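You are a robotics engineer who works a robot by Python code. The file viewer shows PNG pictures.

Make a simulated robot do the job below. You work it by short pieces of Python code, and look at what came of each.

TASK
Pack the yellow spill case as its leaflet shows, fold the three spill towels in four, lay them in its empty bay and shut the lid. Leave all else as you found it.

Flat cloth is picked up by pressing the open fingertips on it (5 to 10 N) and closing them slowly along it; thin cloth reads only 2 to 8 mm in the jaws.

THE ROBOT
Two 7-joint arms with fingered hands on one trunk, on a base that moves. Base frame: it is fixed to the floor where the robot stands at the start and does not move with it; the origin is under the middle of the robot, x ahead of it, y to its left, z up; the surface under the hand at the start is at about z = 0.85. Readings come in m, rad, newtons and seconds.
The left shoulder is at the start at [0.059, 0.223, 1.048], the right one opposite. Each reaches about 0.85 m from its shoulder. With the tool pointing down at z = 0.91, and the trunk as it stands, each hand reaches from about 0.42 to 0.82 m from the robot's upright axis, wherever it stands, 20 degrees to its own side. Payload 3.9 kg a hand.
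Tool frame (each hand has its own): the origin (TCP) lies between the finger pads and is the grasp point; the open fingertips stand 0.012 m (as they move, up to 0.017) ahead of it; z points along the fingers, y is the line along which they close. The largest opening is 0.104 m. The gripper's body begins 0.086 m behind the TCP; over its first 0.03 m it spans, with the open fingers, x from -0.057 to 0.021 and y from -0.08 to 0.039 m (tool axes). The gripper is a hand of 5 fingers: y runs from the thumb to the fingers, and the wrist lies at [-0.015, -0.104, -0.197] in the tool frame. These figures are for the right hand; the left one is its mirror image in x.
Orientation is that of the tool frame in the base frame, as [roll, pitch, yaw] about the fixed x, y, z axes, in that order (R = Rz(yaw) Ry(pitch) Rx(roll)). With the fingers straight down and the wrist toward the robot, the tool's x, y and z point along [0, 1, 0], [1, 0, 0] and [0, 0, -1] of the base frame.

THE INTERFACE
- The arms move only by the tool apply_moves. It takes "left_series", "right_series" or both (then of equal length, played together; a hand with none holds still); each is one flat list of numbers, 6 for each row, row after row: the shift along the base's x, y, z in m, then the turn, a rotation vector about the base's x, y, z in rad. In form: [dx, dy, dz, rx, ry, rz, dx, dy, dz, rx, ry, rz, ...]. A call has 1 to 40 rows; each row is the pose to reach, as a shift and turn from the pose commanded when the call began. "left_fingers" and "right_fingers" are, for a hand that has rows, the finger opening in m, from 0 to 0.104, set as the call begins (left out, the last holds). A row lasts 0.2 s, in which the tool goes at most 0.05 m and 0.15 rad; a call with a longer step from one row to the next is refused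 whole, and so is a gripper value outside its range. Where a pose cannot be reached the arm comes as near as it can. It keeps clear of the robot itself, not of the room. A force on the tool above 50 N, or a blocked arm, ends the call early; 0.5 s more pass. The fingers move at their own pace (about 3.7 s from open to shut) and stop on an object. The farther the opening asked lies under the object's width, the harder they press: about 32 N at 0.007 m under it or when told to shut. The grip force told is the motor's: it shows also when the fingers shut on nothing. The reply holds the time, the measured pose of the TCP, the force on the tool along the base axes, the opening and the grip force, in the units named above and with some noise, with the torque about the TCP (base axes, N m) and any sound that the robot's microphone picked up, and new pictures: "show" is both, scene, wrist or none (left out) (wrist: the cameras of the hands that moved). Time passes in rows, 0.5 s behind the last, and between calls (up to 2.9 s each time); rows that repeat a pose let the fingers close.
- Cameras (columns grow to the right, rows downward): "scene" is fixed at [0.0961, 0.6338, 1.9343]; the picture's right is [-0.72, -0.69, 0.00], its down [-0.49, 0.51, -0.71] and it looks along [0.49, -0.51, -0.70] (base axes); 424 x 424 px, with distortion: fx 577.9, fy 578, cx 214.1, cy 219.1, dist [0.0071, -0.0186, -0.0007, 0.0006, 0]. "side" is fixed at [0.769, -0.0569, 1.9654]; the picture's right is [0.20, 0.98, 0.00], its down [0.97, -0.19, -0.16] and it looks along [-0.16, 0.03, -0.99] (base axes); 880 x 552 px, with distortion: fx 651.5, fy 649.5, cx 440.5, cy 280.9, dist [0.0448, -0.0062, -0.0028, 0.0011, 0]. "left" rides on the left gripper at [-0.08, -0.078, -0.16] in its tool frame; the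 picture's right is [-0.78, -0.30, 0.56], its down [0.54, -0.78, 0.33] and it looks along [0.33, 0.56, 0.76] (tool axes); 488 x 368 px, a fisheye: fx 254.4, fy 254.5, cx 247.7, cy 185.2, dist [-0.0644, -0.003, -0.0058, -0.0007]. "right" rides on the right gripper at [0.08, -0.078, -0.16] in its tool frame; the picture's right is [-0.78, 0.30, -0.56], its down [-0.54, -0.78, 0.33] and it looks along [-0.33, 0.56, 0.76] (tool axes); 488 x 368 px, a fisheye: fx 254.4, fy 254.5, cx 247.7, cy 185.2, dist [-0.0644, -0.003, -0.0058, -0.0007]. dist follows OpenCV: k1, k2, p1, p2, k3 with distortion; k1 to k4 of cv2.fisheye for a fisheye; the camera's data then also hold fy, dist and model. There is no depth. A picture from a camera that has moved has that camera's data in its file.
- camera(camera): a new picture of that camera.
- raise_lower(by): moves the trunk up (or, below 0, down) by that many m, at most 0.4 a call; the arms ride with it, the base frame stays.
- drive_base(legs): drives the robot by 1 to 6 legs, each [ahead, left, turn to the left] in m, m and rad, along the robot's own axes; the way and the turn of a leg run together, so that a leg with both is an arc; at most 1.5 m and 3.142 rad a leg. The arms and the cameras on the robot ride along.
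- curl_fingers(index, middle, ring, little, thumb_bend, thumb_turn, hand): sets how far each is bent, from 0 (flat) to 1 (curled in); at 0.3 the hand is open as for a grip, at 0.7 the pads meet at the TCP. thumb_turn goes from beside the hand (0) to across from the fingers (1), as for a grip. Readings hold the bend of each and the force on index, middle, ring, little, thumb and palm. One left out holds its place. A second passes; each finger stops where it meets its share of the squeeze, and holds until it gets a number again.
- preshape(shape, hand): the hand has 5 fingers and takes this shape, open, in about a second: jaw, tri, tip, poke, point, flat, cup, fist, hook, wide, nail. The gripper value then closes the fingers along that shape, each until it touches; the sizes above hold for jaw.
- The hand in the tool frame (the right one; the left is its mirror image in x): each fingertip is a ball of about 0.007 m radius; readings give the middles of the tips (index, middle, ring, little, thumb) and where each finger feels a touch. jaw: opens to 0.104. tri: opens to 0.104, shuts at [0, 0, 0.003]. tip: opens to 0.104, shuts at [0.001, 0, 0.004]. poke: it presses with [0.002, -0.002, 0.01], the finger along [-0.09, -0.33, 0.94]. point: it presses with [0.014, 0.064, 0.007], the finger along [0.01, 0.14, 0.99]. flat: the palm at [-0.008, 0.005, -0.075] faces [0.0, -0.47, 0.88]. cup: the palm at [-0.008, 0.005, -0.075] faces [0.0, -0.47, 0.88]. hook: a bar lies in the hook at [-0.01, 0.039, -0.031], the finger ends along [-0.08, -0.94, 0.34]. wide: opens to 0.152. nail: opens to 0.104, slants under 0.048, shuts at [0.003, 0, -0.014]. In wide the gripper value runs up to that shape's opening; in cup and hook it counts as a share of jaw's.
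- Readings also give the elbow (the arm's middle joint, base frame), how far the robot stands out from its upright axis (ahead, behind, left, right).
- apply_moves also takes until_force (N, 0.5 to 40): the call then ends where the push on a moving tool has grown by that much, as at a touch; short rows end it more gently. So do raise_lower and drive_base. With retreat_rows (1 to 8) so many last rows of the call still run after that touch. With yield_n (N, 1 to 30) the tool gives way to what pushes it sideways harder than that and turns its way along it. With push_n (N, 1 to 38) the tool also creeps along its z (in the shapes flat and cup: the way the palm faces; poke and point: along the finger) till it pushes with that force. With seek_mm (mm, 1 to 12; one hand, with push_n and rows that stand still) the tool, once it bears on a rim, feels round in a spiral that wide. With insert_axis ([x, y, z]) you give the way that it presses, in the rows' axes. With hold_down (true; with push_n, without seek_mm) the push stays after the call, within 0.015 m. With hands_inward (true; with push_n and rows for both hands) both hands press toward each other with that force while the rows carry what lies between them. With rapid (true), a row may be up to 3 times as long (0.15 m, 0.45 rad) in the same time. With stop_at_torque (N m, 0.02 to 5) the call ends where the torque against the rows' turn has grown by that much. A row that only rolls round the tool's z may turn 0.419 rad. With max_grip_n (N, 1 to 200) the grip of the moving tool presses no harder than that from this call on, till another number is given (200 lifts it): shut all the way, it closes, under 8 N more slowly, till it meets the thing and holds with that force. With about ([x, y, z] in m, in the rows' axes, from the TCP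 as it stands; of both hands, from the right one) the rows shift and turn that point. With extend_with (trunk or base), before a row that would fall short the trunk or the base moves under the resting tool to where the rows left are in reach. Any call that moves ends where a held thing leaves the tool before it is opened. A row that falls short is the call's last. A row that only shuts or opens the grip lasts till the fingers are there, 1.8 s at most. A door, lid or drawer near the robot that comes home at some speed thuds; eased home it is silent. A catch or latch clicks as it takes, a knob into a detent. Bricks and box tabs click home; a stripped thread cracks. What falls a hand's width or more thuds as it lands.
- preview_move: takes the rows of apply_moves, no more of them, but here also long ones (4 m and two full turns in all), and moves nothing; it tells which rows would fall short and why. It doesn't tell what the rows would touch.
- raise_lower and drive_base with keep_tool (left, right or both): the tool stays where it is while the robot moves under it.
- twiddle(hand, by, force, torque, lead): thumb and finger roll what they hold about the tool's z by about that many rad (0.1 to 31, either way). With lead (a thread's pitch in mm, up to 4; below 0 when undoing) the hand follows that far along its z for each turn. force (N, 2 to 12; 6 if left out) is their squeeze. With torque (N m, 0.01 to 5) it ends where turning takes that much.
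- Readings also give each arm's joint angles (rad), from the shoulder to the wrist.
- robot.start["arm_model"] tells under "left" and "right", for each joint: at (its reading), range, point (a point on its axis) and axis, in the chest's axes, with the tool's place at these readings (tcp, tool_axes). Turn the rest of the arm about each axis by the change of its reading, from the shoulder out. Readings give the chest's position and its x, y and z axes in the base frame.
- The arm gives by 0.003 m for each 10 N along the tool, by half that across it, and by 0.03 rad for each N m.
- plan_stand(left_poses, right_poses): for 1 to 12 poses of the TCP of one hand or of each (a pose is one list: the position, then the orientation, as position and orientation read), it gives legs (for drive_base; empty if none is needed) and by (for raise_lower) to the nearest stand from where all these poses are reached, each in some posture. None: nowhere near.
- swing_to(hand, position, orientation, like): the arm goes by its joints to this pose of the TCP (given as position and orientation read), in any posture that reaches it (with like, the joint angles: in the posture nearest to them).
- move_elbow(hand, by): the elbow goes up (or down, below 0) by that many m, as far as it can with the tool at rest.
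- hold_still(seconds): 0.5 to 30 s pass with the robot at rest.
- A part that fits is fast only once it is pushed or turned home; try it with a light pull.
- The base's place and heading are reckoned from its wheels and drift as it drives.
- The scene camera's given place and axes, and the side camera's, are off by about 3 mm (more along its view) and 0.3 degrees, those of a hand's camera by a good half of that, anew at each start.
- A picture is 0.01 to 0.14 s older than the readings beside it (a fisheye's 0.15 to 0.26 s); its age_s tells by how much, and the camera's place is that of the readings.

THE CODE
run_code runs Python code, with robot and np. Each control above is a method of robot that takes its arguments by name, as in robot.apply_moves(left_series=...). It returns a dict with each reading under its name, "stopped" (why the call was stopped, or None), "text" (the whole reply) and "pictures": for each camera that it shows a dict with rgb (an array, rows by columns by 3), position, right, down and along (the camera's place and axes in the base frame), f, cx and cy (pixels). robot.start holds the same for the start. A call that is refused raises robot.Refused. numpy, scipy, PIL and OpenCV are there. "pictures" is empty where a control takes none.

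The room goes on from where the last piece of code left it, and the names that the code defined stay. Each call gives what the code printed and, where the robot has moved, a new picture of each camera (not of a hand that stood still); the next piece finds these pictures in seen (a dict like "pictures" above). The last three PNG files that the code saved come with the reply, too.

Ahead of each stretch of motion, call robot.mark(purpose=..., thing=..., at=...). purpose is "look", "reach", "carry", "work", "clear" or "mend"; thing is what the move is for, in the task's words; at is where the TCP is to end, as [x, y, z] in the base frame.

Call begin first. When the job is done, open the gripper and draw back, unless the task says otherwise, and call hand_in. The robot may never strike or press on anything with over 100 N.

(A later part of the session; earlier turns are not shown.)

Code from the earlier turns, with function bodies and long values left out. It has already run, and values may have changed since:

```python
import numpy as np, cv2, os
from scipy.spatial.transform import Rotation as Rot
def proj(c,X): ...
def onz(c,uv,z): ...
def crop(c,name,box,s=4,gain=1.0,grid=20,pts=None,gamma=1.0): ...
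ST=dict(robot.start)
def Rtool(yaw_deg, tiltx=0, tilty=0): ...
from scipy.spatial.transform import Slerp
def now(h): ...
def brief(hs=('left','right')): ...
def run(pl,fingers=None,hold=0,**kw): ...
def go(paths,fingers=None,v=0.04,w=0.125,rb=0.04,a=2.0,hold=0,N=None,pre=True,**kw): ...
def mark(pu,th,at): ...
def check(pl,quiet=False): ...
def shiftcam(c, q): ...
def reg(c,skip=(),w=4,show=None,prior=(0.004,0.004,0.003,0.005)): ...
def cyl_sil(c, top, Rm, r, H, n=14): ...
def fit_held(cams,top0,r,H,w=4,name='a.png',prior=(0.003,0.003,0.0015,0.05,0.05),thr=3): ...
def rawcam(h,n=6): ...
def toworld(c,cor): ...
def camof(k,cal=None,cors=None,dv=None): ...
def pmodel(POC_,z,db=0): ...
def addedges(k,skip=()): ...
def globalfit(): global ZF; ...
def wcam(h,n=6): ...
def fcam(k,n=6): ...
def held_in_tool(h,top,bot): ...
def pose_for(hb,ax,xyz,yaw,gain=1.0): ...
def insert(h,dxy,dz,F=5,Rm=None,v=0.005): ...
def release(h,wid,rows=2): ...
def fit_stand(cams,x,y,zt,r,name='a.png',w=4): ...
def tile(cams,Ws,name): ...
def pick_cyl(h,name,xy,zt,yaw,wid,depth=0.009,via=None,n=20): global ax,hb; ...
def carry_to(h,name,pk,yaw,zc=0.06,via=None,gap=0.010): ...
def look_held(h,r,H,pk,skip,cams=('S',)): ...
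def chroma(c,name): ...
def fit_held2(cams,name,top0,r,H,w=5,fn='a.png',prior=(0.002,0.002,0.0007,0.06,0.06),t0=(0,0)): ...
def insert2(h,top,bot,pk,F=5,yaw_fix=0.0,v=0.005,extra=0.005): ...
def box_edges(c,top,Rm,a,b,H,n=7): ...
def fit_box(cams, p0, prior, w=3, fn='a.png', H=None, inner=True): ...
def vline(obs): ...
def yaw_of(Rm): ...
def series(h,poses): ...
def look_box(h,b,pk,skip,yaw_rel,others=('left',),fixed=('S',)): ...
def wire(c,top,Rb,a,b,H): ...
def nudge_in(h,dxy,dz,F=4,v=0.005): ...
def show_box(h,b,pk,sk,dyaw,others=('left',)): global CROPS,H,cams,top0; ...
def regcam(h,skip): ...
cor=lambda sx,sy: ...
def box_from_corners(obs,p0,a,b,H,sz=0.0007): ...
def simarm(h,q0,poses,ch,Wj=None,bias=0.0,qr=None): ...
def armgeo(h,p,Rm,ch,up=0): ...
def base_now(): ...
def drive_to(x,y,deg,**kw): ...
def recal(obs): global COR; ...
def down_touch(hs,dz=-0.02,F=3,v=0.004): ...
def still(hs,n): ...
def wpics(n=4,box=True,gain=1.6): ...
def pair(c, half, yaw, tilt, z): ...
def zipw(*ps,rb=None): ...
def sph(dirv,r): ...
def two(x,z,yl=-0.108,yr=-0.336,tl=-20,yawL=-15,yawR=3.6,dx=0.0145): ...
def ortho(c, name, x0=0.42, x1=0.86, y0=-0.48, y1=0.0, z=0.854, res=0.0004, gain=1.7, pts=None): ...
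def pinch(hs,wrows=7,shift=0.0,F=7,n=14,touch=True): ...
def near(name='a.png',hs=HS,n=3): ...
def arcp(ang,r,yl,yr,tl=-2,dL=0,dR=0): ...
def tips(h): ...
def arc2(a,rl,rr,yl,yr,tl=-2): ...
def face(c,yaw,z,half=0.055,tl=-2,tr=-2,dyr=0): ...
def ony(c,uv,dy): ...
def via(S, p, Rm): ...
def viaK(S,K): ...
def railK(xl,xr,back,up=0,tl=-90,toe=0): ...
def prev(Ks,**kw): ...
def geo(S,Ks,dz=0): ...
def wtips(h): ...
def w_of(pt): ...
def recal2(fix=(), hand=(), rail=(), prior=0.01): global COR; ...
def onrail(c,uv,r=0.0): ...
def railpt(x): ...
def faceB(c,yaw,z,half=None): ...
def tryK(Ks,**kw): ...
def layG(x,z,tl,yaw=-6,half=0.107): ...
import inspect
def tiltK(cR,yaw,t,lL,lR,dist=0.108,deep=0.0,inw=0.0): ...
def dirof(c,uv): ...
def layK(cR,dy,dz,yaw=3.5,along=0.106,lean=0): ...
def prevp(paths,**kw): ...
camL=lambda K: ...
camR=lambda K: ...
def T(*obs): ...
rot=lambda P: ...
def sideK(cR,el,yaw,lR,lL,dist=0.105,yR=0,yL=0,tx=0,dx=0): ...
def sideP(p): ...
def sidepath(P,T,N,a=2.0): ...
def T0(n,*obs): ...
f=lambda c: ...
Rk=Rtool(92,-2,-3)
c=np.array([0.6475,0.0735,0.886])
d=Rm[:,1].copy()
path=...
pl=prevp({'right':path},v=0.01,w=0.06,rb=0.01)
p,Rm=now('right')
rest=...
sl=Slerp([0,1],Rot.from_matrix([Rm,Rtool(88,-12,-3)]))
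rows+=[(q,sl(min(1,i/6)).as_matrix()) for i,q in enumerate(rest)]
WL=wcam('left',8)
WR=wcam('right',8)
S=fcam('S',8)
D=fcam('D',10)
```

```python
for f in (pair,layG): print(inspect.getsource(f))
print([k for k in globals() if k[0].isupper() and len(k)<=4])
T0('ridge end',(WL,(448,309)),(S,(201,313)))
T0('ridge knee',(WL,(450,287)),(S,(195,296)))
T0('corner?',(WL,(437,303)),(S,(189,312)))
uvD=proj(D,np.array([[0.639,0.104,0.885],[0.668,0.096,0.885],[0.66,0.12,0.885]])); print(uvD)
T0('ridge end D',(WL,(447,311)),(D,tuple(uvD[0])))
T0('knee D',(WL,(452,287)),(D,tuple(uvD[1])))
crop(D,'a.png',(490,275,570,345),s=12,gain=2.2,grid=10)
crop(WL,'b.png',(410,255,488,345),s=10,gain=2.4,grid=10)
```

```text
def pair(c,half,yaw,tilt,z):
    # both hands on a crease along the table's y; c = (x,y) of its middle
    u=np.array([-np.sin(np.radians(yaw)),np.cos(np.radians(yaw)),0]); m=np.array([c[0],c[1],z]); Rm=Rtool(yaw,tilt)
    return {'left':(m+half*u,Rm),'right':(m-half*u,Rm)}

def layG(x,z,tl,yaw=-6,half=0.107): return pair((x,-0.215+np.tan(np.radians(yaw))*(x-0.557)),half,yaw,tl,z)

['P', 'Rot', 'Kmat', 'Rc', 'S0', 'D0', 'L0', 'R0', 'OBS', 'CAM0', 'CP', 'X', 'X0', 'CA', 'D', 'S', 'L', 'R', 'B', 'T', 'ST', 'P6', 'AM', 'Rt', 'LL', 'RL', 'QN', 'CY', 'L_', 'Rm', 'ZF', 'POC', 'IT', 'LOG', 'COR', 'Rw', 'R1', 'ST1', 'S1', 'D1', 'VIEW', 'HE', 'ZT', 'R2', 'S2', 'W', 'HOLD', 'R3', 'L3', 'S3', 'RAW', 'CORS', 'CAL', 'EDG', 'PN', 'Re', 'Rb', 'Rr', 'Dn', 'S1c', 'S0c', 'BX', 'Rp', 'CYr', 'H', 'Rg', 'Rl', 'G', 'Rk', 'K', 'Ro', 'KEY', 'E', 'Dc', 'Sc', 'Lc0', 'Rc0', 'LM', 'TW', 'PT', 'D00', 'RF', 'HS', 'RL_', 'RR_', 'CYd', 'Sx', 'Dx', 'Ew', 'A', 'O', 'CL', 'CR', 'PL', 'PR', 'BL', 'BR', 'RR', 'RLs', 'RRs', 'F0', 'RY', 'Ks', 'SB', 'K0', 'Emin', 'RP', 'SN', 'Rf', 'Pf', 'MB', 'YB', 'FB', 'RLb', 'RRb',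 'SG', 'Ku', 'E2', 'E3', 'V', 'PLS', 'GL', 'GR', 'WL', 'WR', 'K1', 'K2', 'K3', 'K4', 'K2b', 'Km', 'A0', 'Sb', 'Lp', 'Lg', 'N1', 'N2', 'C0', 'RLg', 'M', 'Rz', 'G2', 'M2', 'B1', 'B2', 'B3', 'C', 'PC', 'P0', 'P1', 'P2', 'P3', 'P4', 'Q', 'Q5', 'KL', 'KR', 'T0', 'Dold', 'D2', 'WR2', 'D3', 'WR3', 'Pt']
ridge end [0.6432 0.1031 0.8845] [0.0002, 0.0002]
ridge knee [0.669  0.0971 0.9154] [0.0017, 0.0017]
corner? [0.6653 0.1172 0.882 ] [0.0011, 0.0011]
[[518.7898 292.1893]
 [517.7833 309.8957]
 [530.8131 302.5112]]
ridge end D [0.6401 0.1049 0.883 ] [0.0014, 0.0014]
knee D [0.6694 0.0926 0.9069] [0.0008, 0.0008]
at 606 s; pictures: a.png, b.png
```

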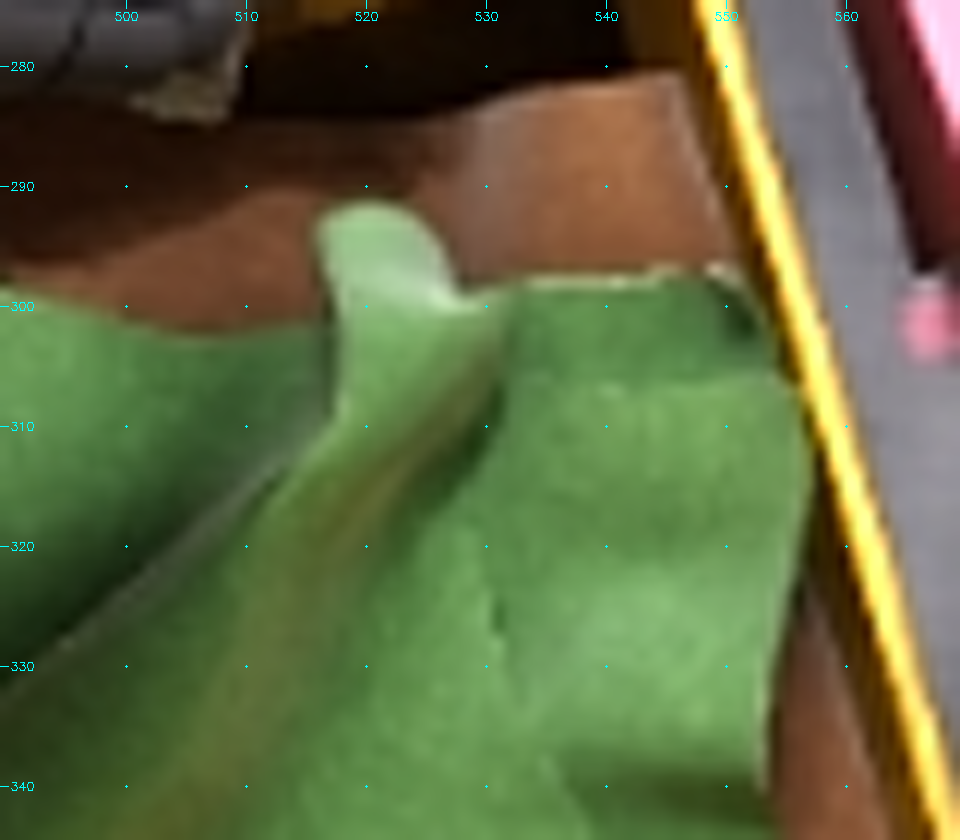

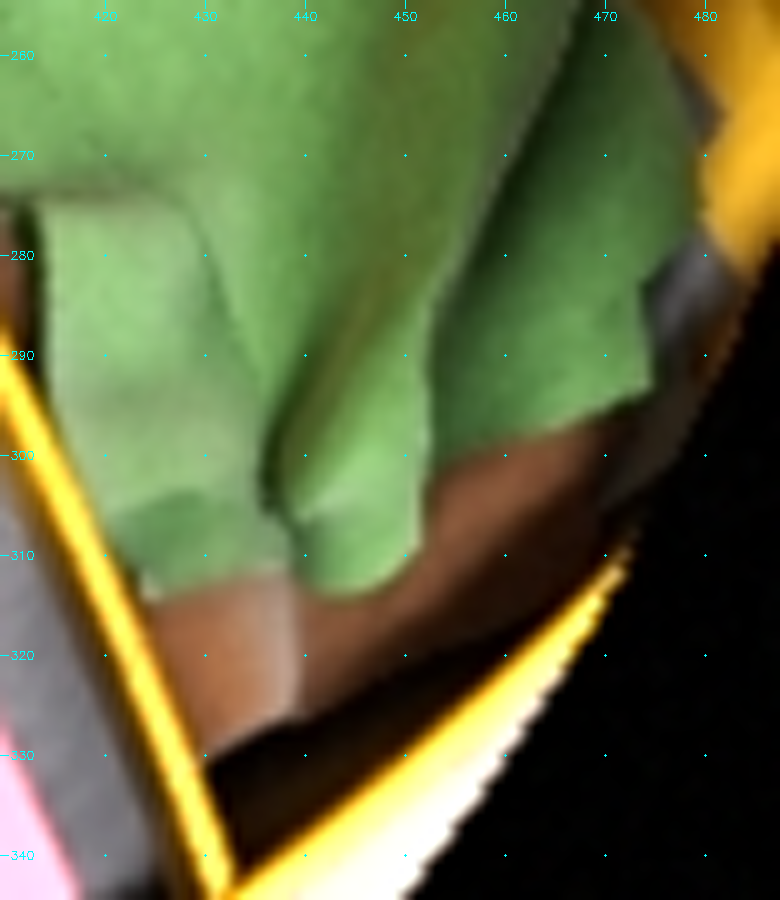

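```python
Rk=Rtool(88,-19,-3); c=np.array([0.660,0.103,0.894])
mark('mend','green spill towel',c)
go({'right':[(np.array([0.645,0.095,0.955]),Rk),(np.array([0.659,0.102,0.925]),Rk),(c,Rk)]},{'right':0.036},v=0.02,rb=0.02); print(wtips('right')[[0,4]]); brief('right')
run(still(['right'],6),{'right':0.0},max_grip_n=14); brief('right'); print(np.array(ST['right_fingertips'])[[0,4]])
p,Rm=now('right')
go({'right':[(p+[0.005,-0.012,0.06],Rm)]},v=0.02,a=1.0); brief('right'); print(np.array(ST['right_fingertips'])[[0,4]])
WL=wcam('left',3); WR=wcam('right',3); S=fcam('S',3)
crop(WL,'a.png',(360,160,488,368),s=5,gain=2.4,grid=10)
crop(S,'b.png',(140,235,255,340),s=8,gain=2.2,grid=20)
crop(WR,'c.png',(100,130,380,368),s=4,gain=2.3,grid=20)
```

```text
[[0.6604 0.1273 0.8973]
 [0.6595 0.0803 0.8828]]
t 608.5 stopped: None
  right [0.6601 0.1027 0.8936] yaw 89.0 z [ 0.065  0.324 -0.944] F [0.1, -0.9, -0.5] w 0.0368 g 0.0 ff [0.0, 0.0, 0.0, 0.0, 0.0, 0.2] 
    q [ 1.66 -0.02 -1.47  1.08  2.26 -1.   -1.11] elb [0.406, -0.236, 1.034]
  * right joints allow a turn about the tool's z of: [1.047, -0.698]
t 612.2 stopped: None
  right [0.66   0.1028 0.894 ] yaw 89.0 z [ 0.065  0.324 -0.944] F [0.1, -0.9, -0.4] w 0.0 g 14.0 ff [0.1, 0.0, 0.1, 0.0, 0.0, 0.0] 
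    q [ 1.66 -0.02 -1.47  1.08  2.26 -1.   -1.11] elb [0.406, -0.236, 1.034]
  * right joints allow a turn about the tool's z of: [1.047, -0.698]
[[ 0.0021  0.0052  0.0036]
 [ 0.0001 -0.0092  0.0048]]
t 613.6 stopped: None
  right [0.6654 0.091  0.9539] yaw 89.0 z [ 0.065  0.324 -0.944] F [0.2, -1.1, -0.7] w 0.0 g 13.9 ff [0.0, 0.0, 0.0, 0.0, 0.1, 0.0] 
    q [ 1.76 -0.02 -1.43  1.04  2.31 -1.09 -1.07] elb [0.406, -0.236, 1.068]
  * right joints allow a turn about the tool's z of: [1.396, -0.524]
[[ 0.0021  0.0052  0.0036]
 [ 0.0001 -0.0092  0.0048]]
at 618 s; pictures: scene, right, side, a.png, b.png, c.png
```

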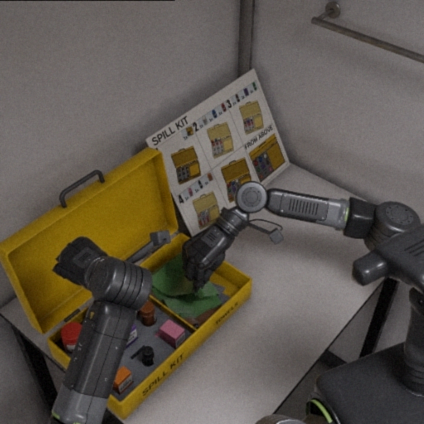

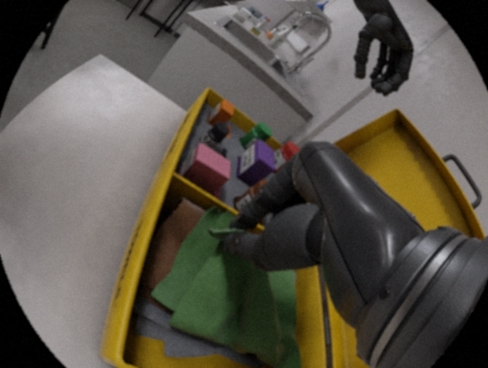

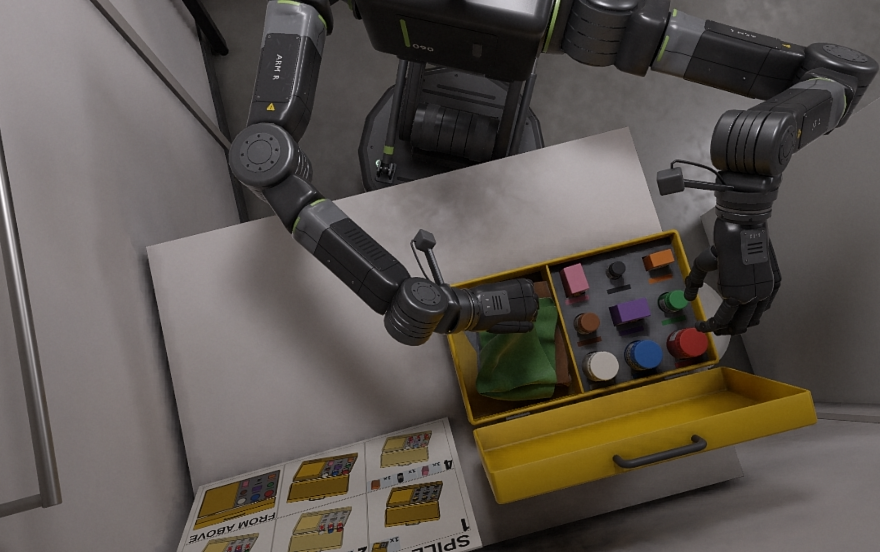

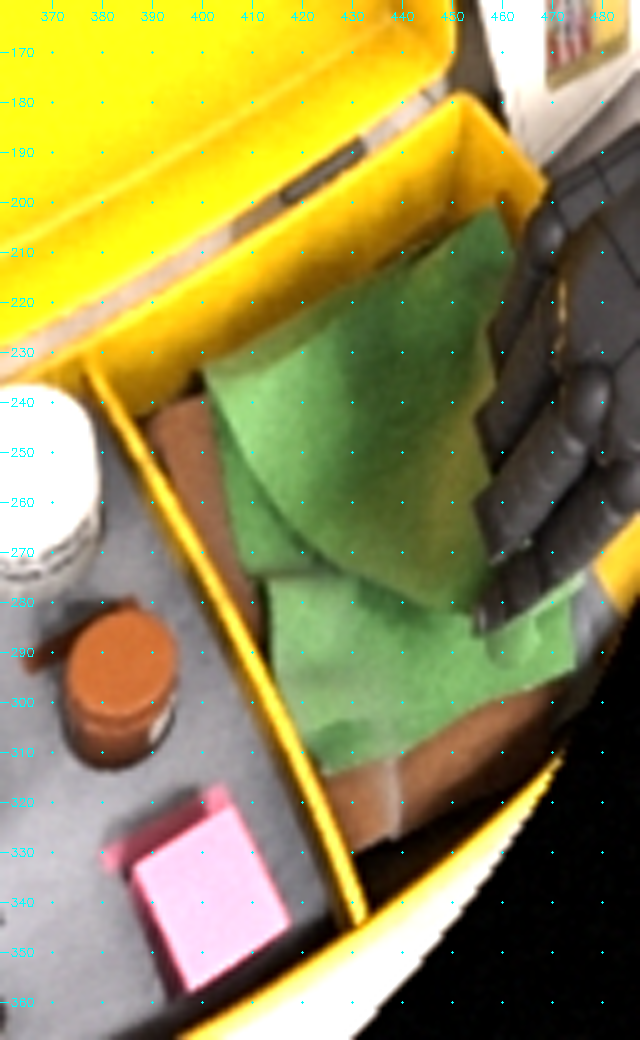

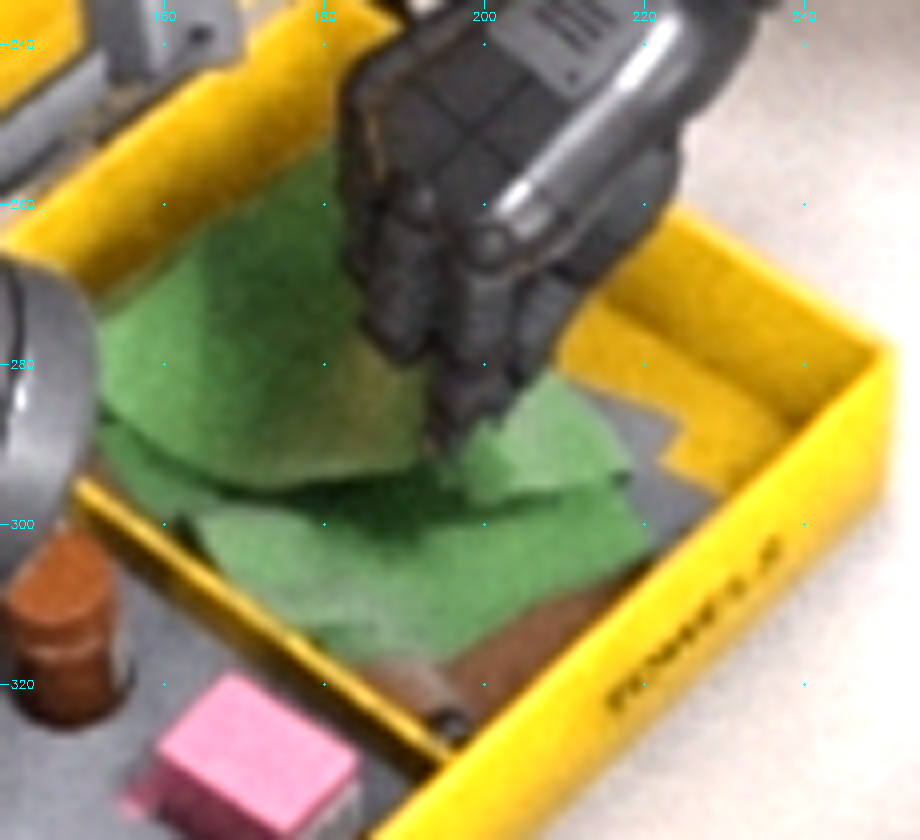

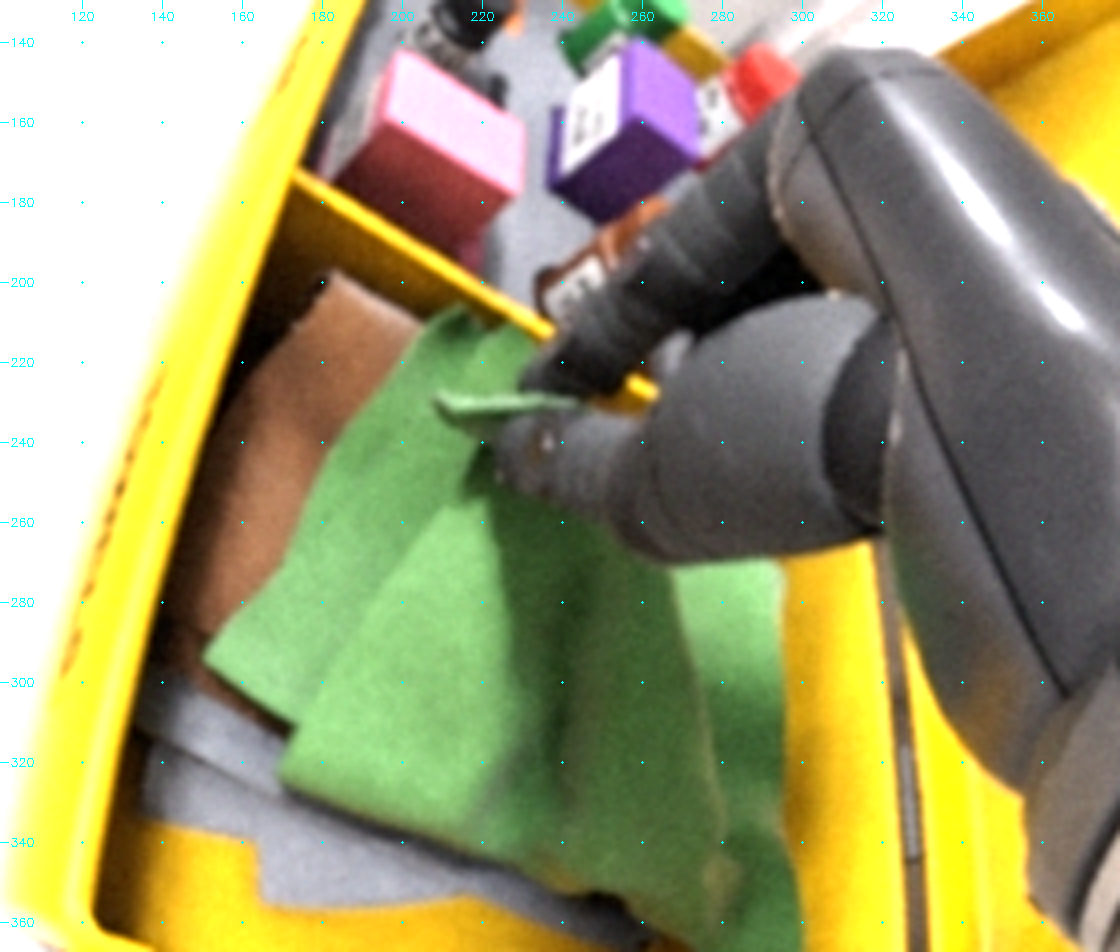

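```python
path=[(np.array([0.68,0.06,1.04]),Rtool(72,-25,0)),(np.array([0.675,-0.02,1.16]),Rtool(38,-38,0)),(np.array([0.64,-0.15,1.245]),Rtool(6,-50,0)),(np.array([0.60,-0.255,1.245]),Rtool(-12,-55,0))]
pl=prevp({'right':path},v=0.03,w=0.11,rb=0.05)
geo(tuple(base_now()),[{'right':pl['right'][i]} for i in range(3,len(pl['right']),3)]+[{'right':pl['right'][-1]}])
```

```text
20 ['every row is in reach']
 r d=0.458 E=[ 0.44 -0.34  1.11] bend=45 |
 r d=0.418 E=[ 0.39 -0.37  1.14] bend=36 |
 r d=0.383 E=[ 0.34 -0.39  1.16] bend=36 |
 r d=0.353 E=[ 0.29 -0.41  1.18] bend=44 |
 r d=0.332 E=[ 0.24 -0.42  1.18] bend=53 |
 r d=0.309 E=[ 0.18 -0.43  1.18] bend=58 |
 r d=0.308 E=[ 0.18 -0.43  1.18] bend=58 |
at 622 s; pictures: scene, side
```

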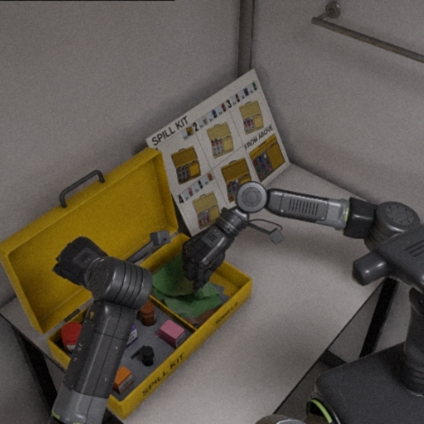

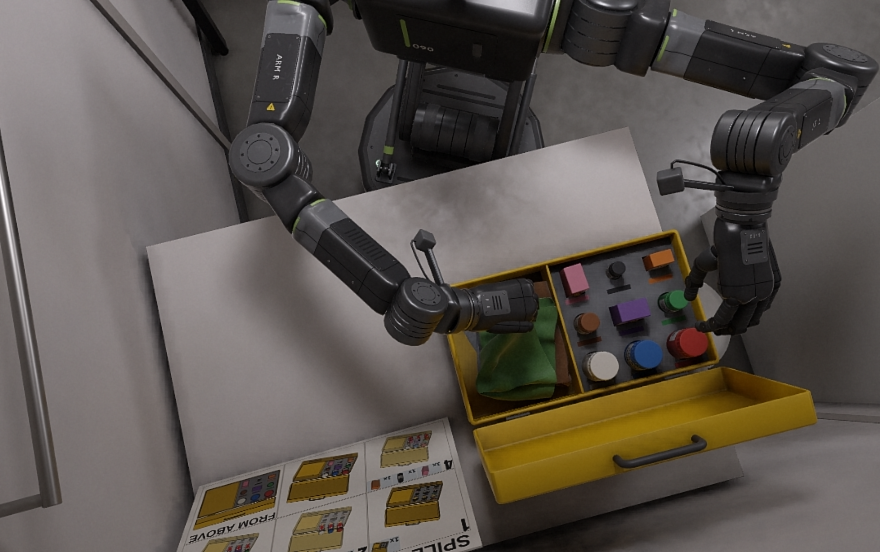

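```python
path[-2]=(np.array([0.655,-0.14,1.24]),Rtool(6,-50,0)); path[-1]=(np.array([0.63,-0.25,1.24]),Rtool(-12,-55,0))
mark('mend','green spill towel',path[-1][0])
go({'right':path},v=0.03,w=0.11,rb=0.05,hold=2); brief('right'); print(np.array(ST['right_fingertips'])[[0,4]])
WL=wcam('left',3); WR=wcam('right',3); S=fcam('S',4); D=fcam('D',3)
crop(S,'a.png',(190,60,380,300),s=4,gain=1.7,grid=20)
crop(WR,'b.png',(0,0,488,368),s=2,gain=1.5,grid=40)
crop(D,'c.png',(240,200,600,440),s=3,gain=1.6,grid=20)
```

```text
t 627.9 stopped: None
  right [ 0.6294 -0.2502  1.2404] yaw -11.8 z [ 0.803 -0.172 -0.571] F [0.4, -0.6, -0.8] w 0.0 g 13.6 ff [0.1, 0.0, 0.0, 0.1, 0.0, 0.1] 
    q [ 2.11  0.8  -1.31  1.96  0.62 -1.1   1.18] elb [0.209, -0.419, 1.151]
  * right joints allow a turn about the tool's z of: [2.094, -3.665]
[[ 0.0021  0.0052  0.0036]
 [ 0.0001 -0.0092  0.0048]]
at 634 s; pictures: scene, right, side, a.png, b.png, c.png
```

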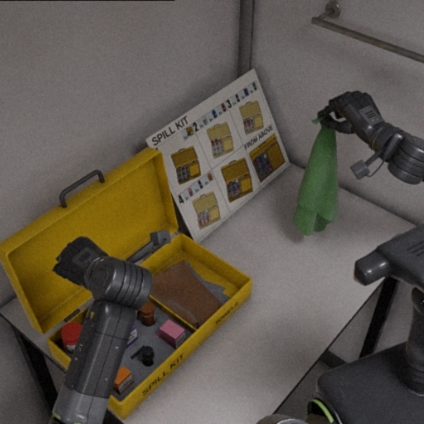

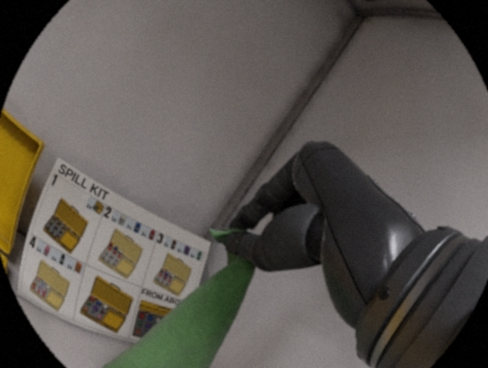

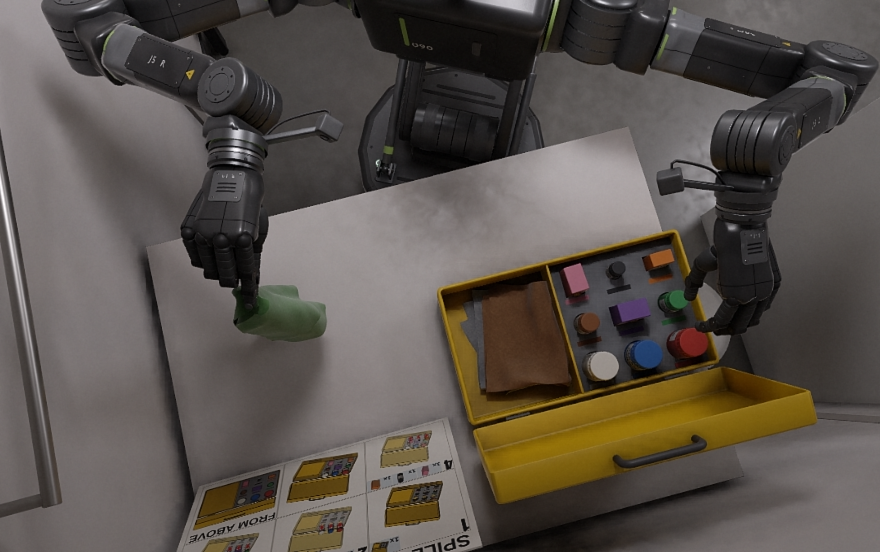

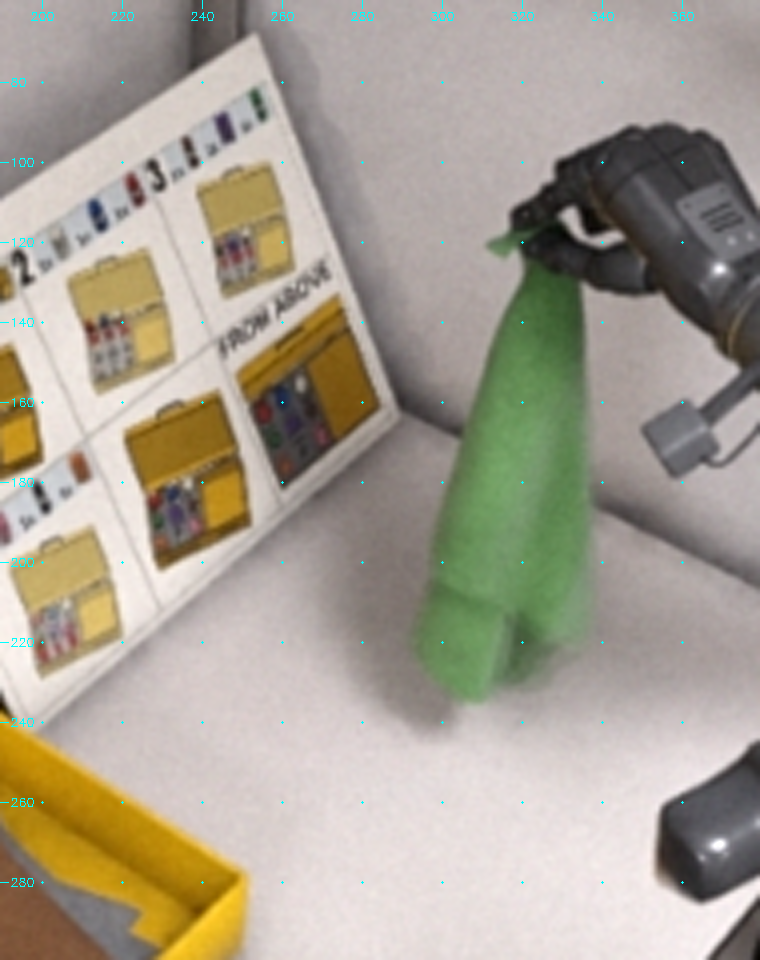

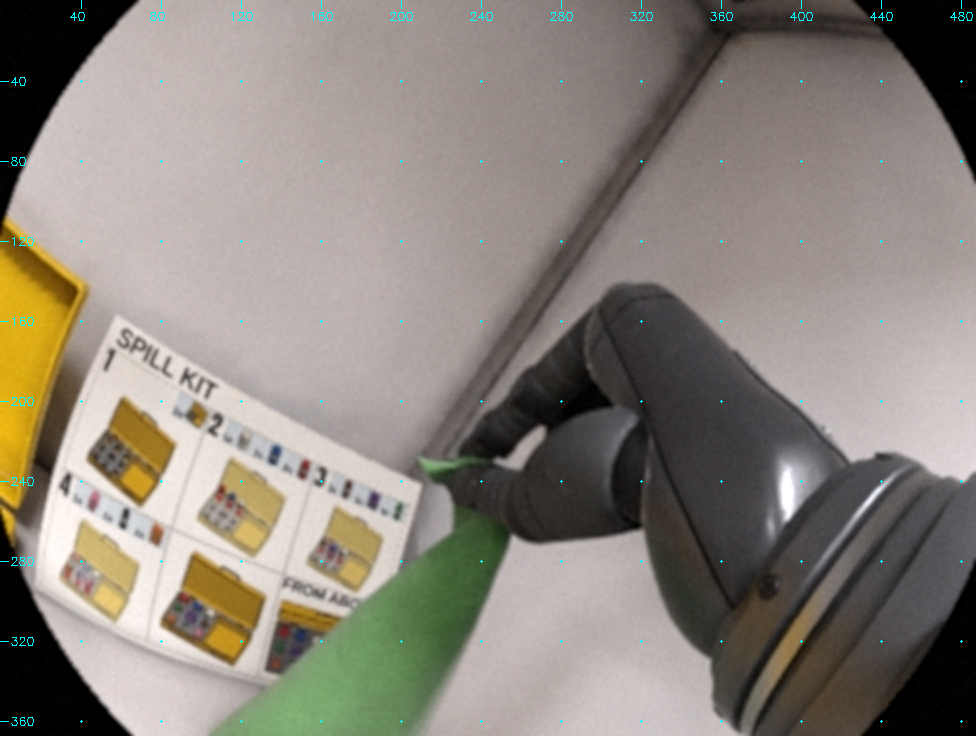

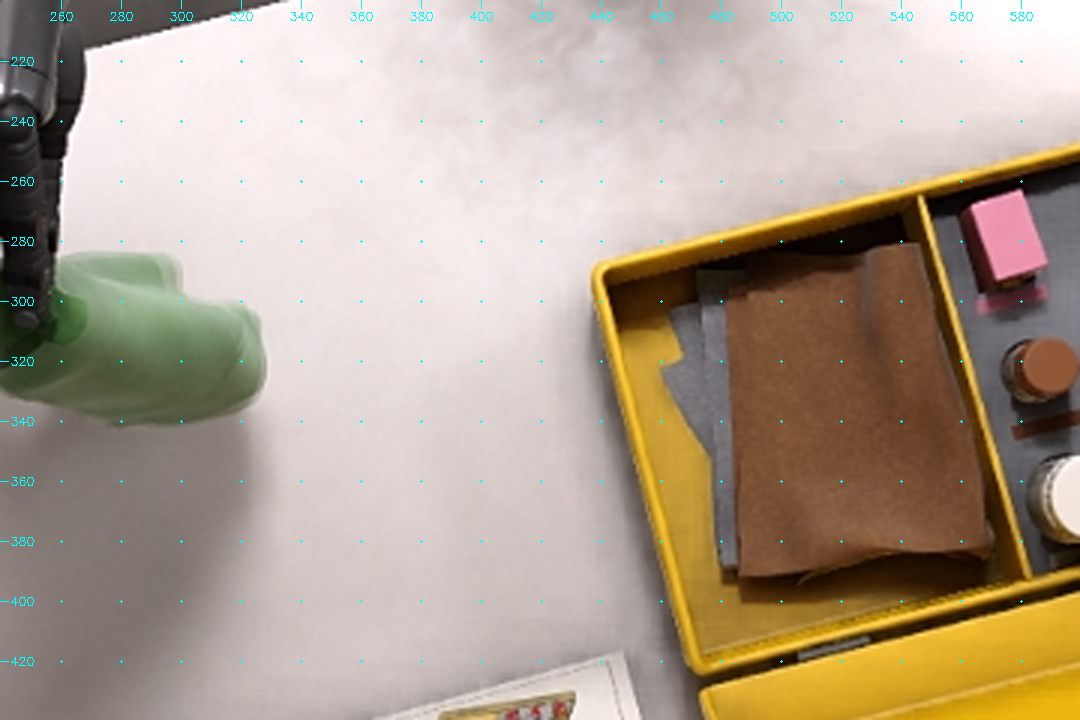

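```python
S=fcam('S',3); S=fcam('S',8); D=fcam('D',6)
crop(S,'a.png',(275,105,355,255),s=7,gain=1.9,grid=10)
crop(D,'b.png',(220,265,345,360),s=8,gain=1.5,grid=10)
ortho(D,'c.png',0.58,0.86,-0.06,0.20,z=0.87,res=0.0003,gain=2.6)
```

```text
at 635 s; pictures: a.png, b.png, c.png
```

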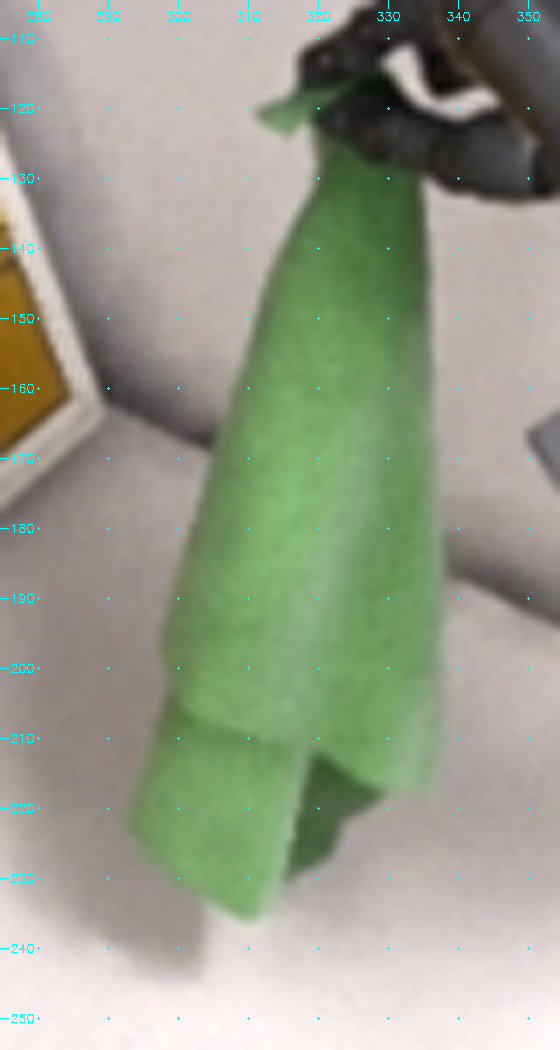

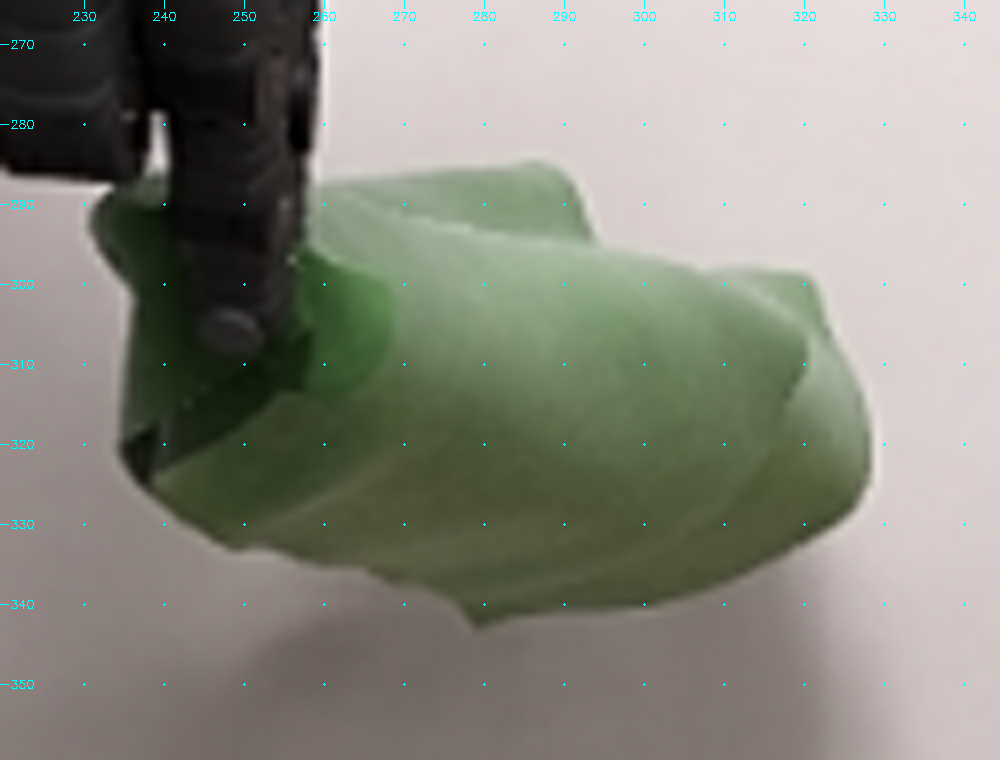

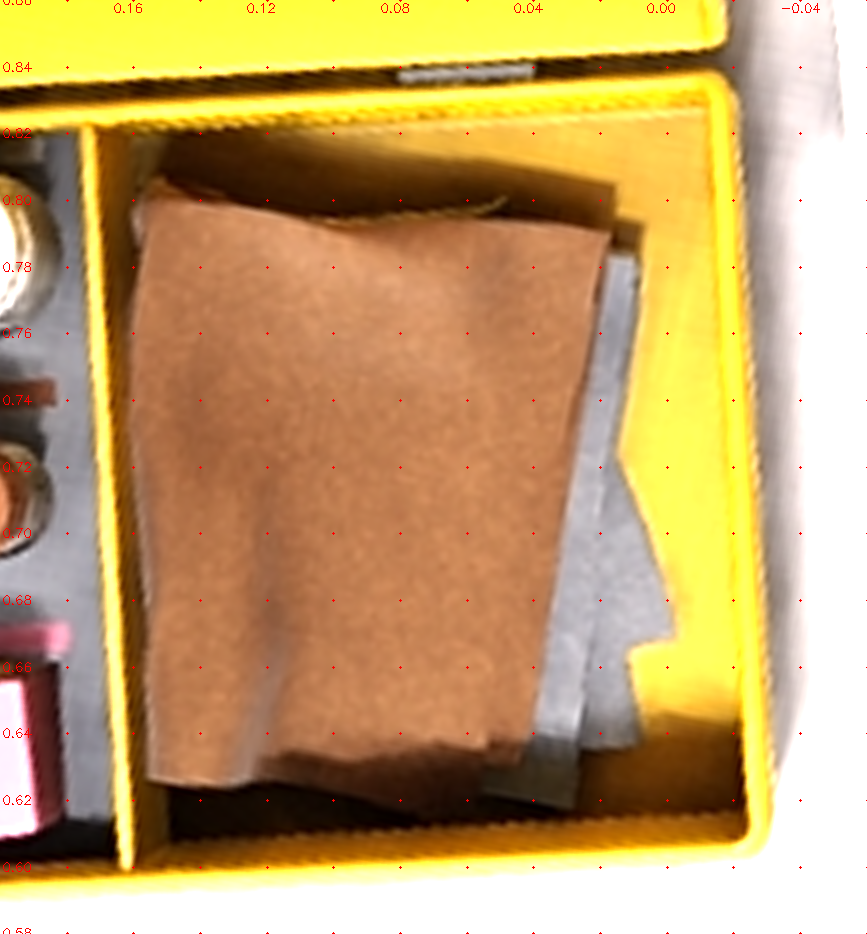

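```python
print(onz(D,(278,343),1.0), onz(D,(278,343),0.98))
Rg=(np.array([0.625,-0.17,1.235]),Rtool(0,-8,62)); Lp=(np.array([0.605,0.0,1.05]),Rtool(-5,-5,-50))
pl=prevp({'right':[Rg],'left':[(np.array([0.68,0.16,1.10]),Rtool(-3,-12,-32)),Lp]},v=0.028,w=0.1)
geo(tuple(base_now()),[{h:pl[h][i] for h in pl} for i in range(2,len(pl['right']),3)]+[{'left':Lp,'right':Rg}])
assert check(pl)
mark('mend','green spill towel',Lp[0])
run(pl,{'left':0.06},hold=3); brief()
S=fcam('S',2); WL=wcam('left',3); S=fcam('S',4); D=fcam('D',4); WR=wcam('right',2)
uv=proj(S,np.array([[0.62,-0.15,1.05]]))[0]; u_,v_=int(uv[0]),int(uv[1])
crop(S,'a.png',(u_-55,v_-80,u_+55,v_+80),s=6,gain=1.9,grid=10)
crop(WL,'b.png',(0,0,488,368),s=2,gain=1.5,grid=40)
crop(D,'c.png',(270,240,440,370),s=6,gain=1.5,grid=10)
```

```text
[ 0.6589 -0.2788  1.    ] [ 0.6566 -0.2834  0.98  ]
17 ['every row is in reach']
 r d=0.341 E=[ 0.2  -0.42  1.18] bend=54 | l d=0.421 E=[0.4  0.55 1.16] bend=65 |
 r d=0.371 E=[ 0.19 -0.42  1.2 ] bend=48 | l d=0.405 E=[0.41 0.54 1.16] bend=63 |
 r d=0.399 E=[ 0.19 -0.42  1.2 ] bend=45 | l d=0.387 E=[0.43 0.53 1.15] bend=61 |
 r d=0.424 E=[ 0.2  -0.42  1.2 ] bend=45 | l d=0.370 E=[0.45 0.5  1.13] bend=59 |
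 r d=0.444 E=[ 0.22 -0.42  1.19] bend=48 | l d=0.359 E=[0.48 0.47 1.12] bend=56 |
 l d=0.357 E=[0.49 0.46 1.11] bend=56 | r d=0.449 E=[ 0.23 -0.42  1.19] bend=48 |
preview 17 rows: ['every row is in reach']
t 638.6 stopped: None
  left [ 0.6043 -0.0003  1.0505] yaw -1.1 z [ 0.022 -0.767 -0.641] F [0.0, -0.1, -0.1] w 0.0583 g 0.0 ff [0.0, 0.1, 0.0, 0.0, 0.1, 0.0] 
    q [ 2.07  1.04 -1.49  2.41  1.   -1.16  2.24] elb [0.553, 0.457, 1.117]
  right [ 0.6254 -0.171   1.2352] yaw -7.1 z [ 0.139  0.873 -0.467] F [0.2, -1.1, -0.8] w 0.0 g 13.8 ff [0.0, 0.1, 0.1, 0.0, 0.2, 0.0] 
    q [ 1.91  0.64 -0.99  1.39  1.97 -1.09  0.92] elb [0.264, -0.402, 1.114]
  * left joints allow a turn about the tool's z of: [6.283, -1.222]
  * right joints allow a turn about the tool's z of: [1.571, -1.745]
at 640 s; pictures: scene, right, left, side, a.png, b.png, c.png
```

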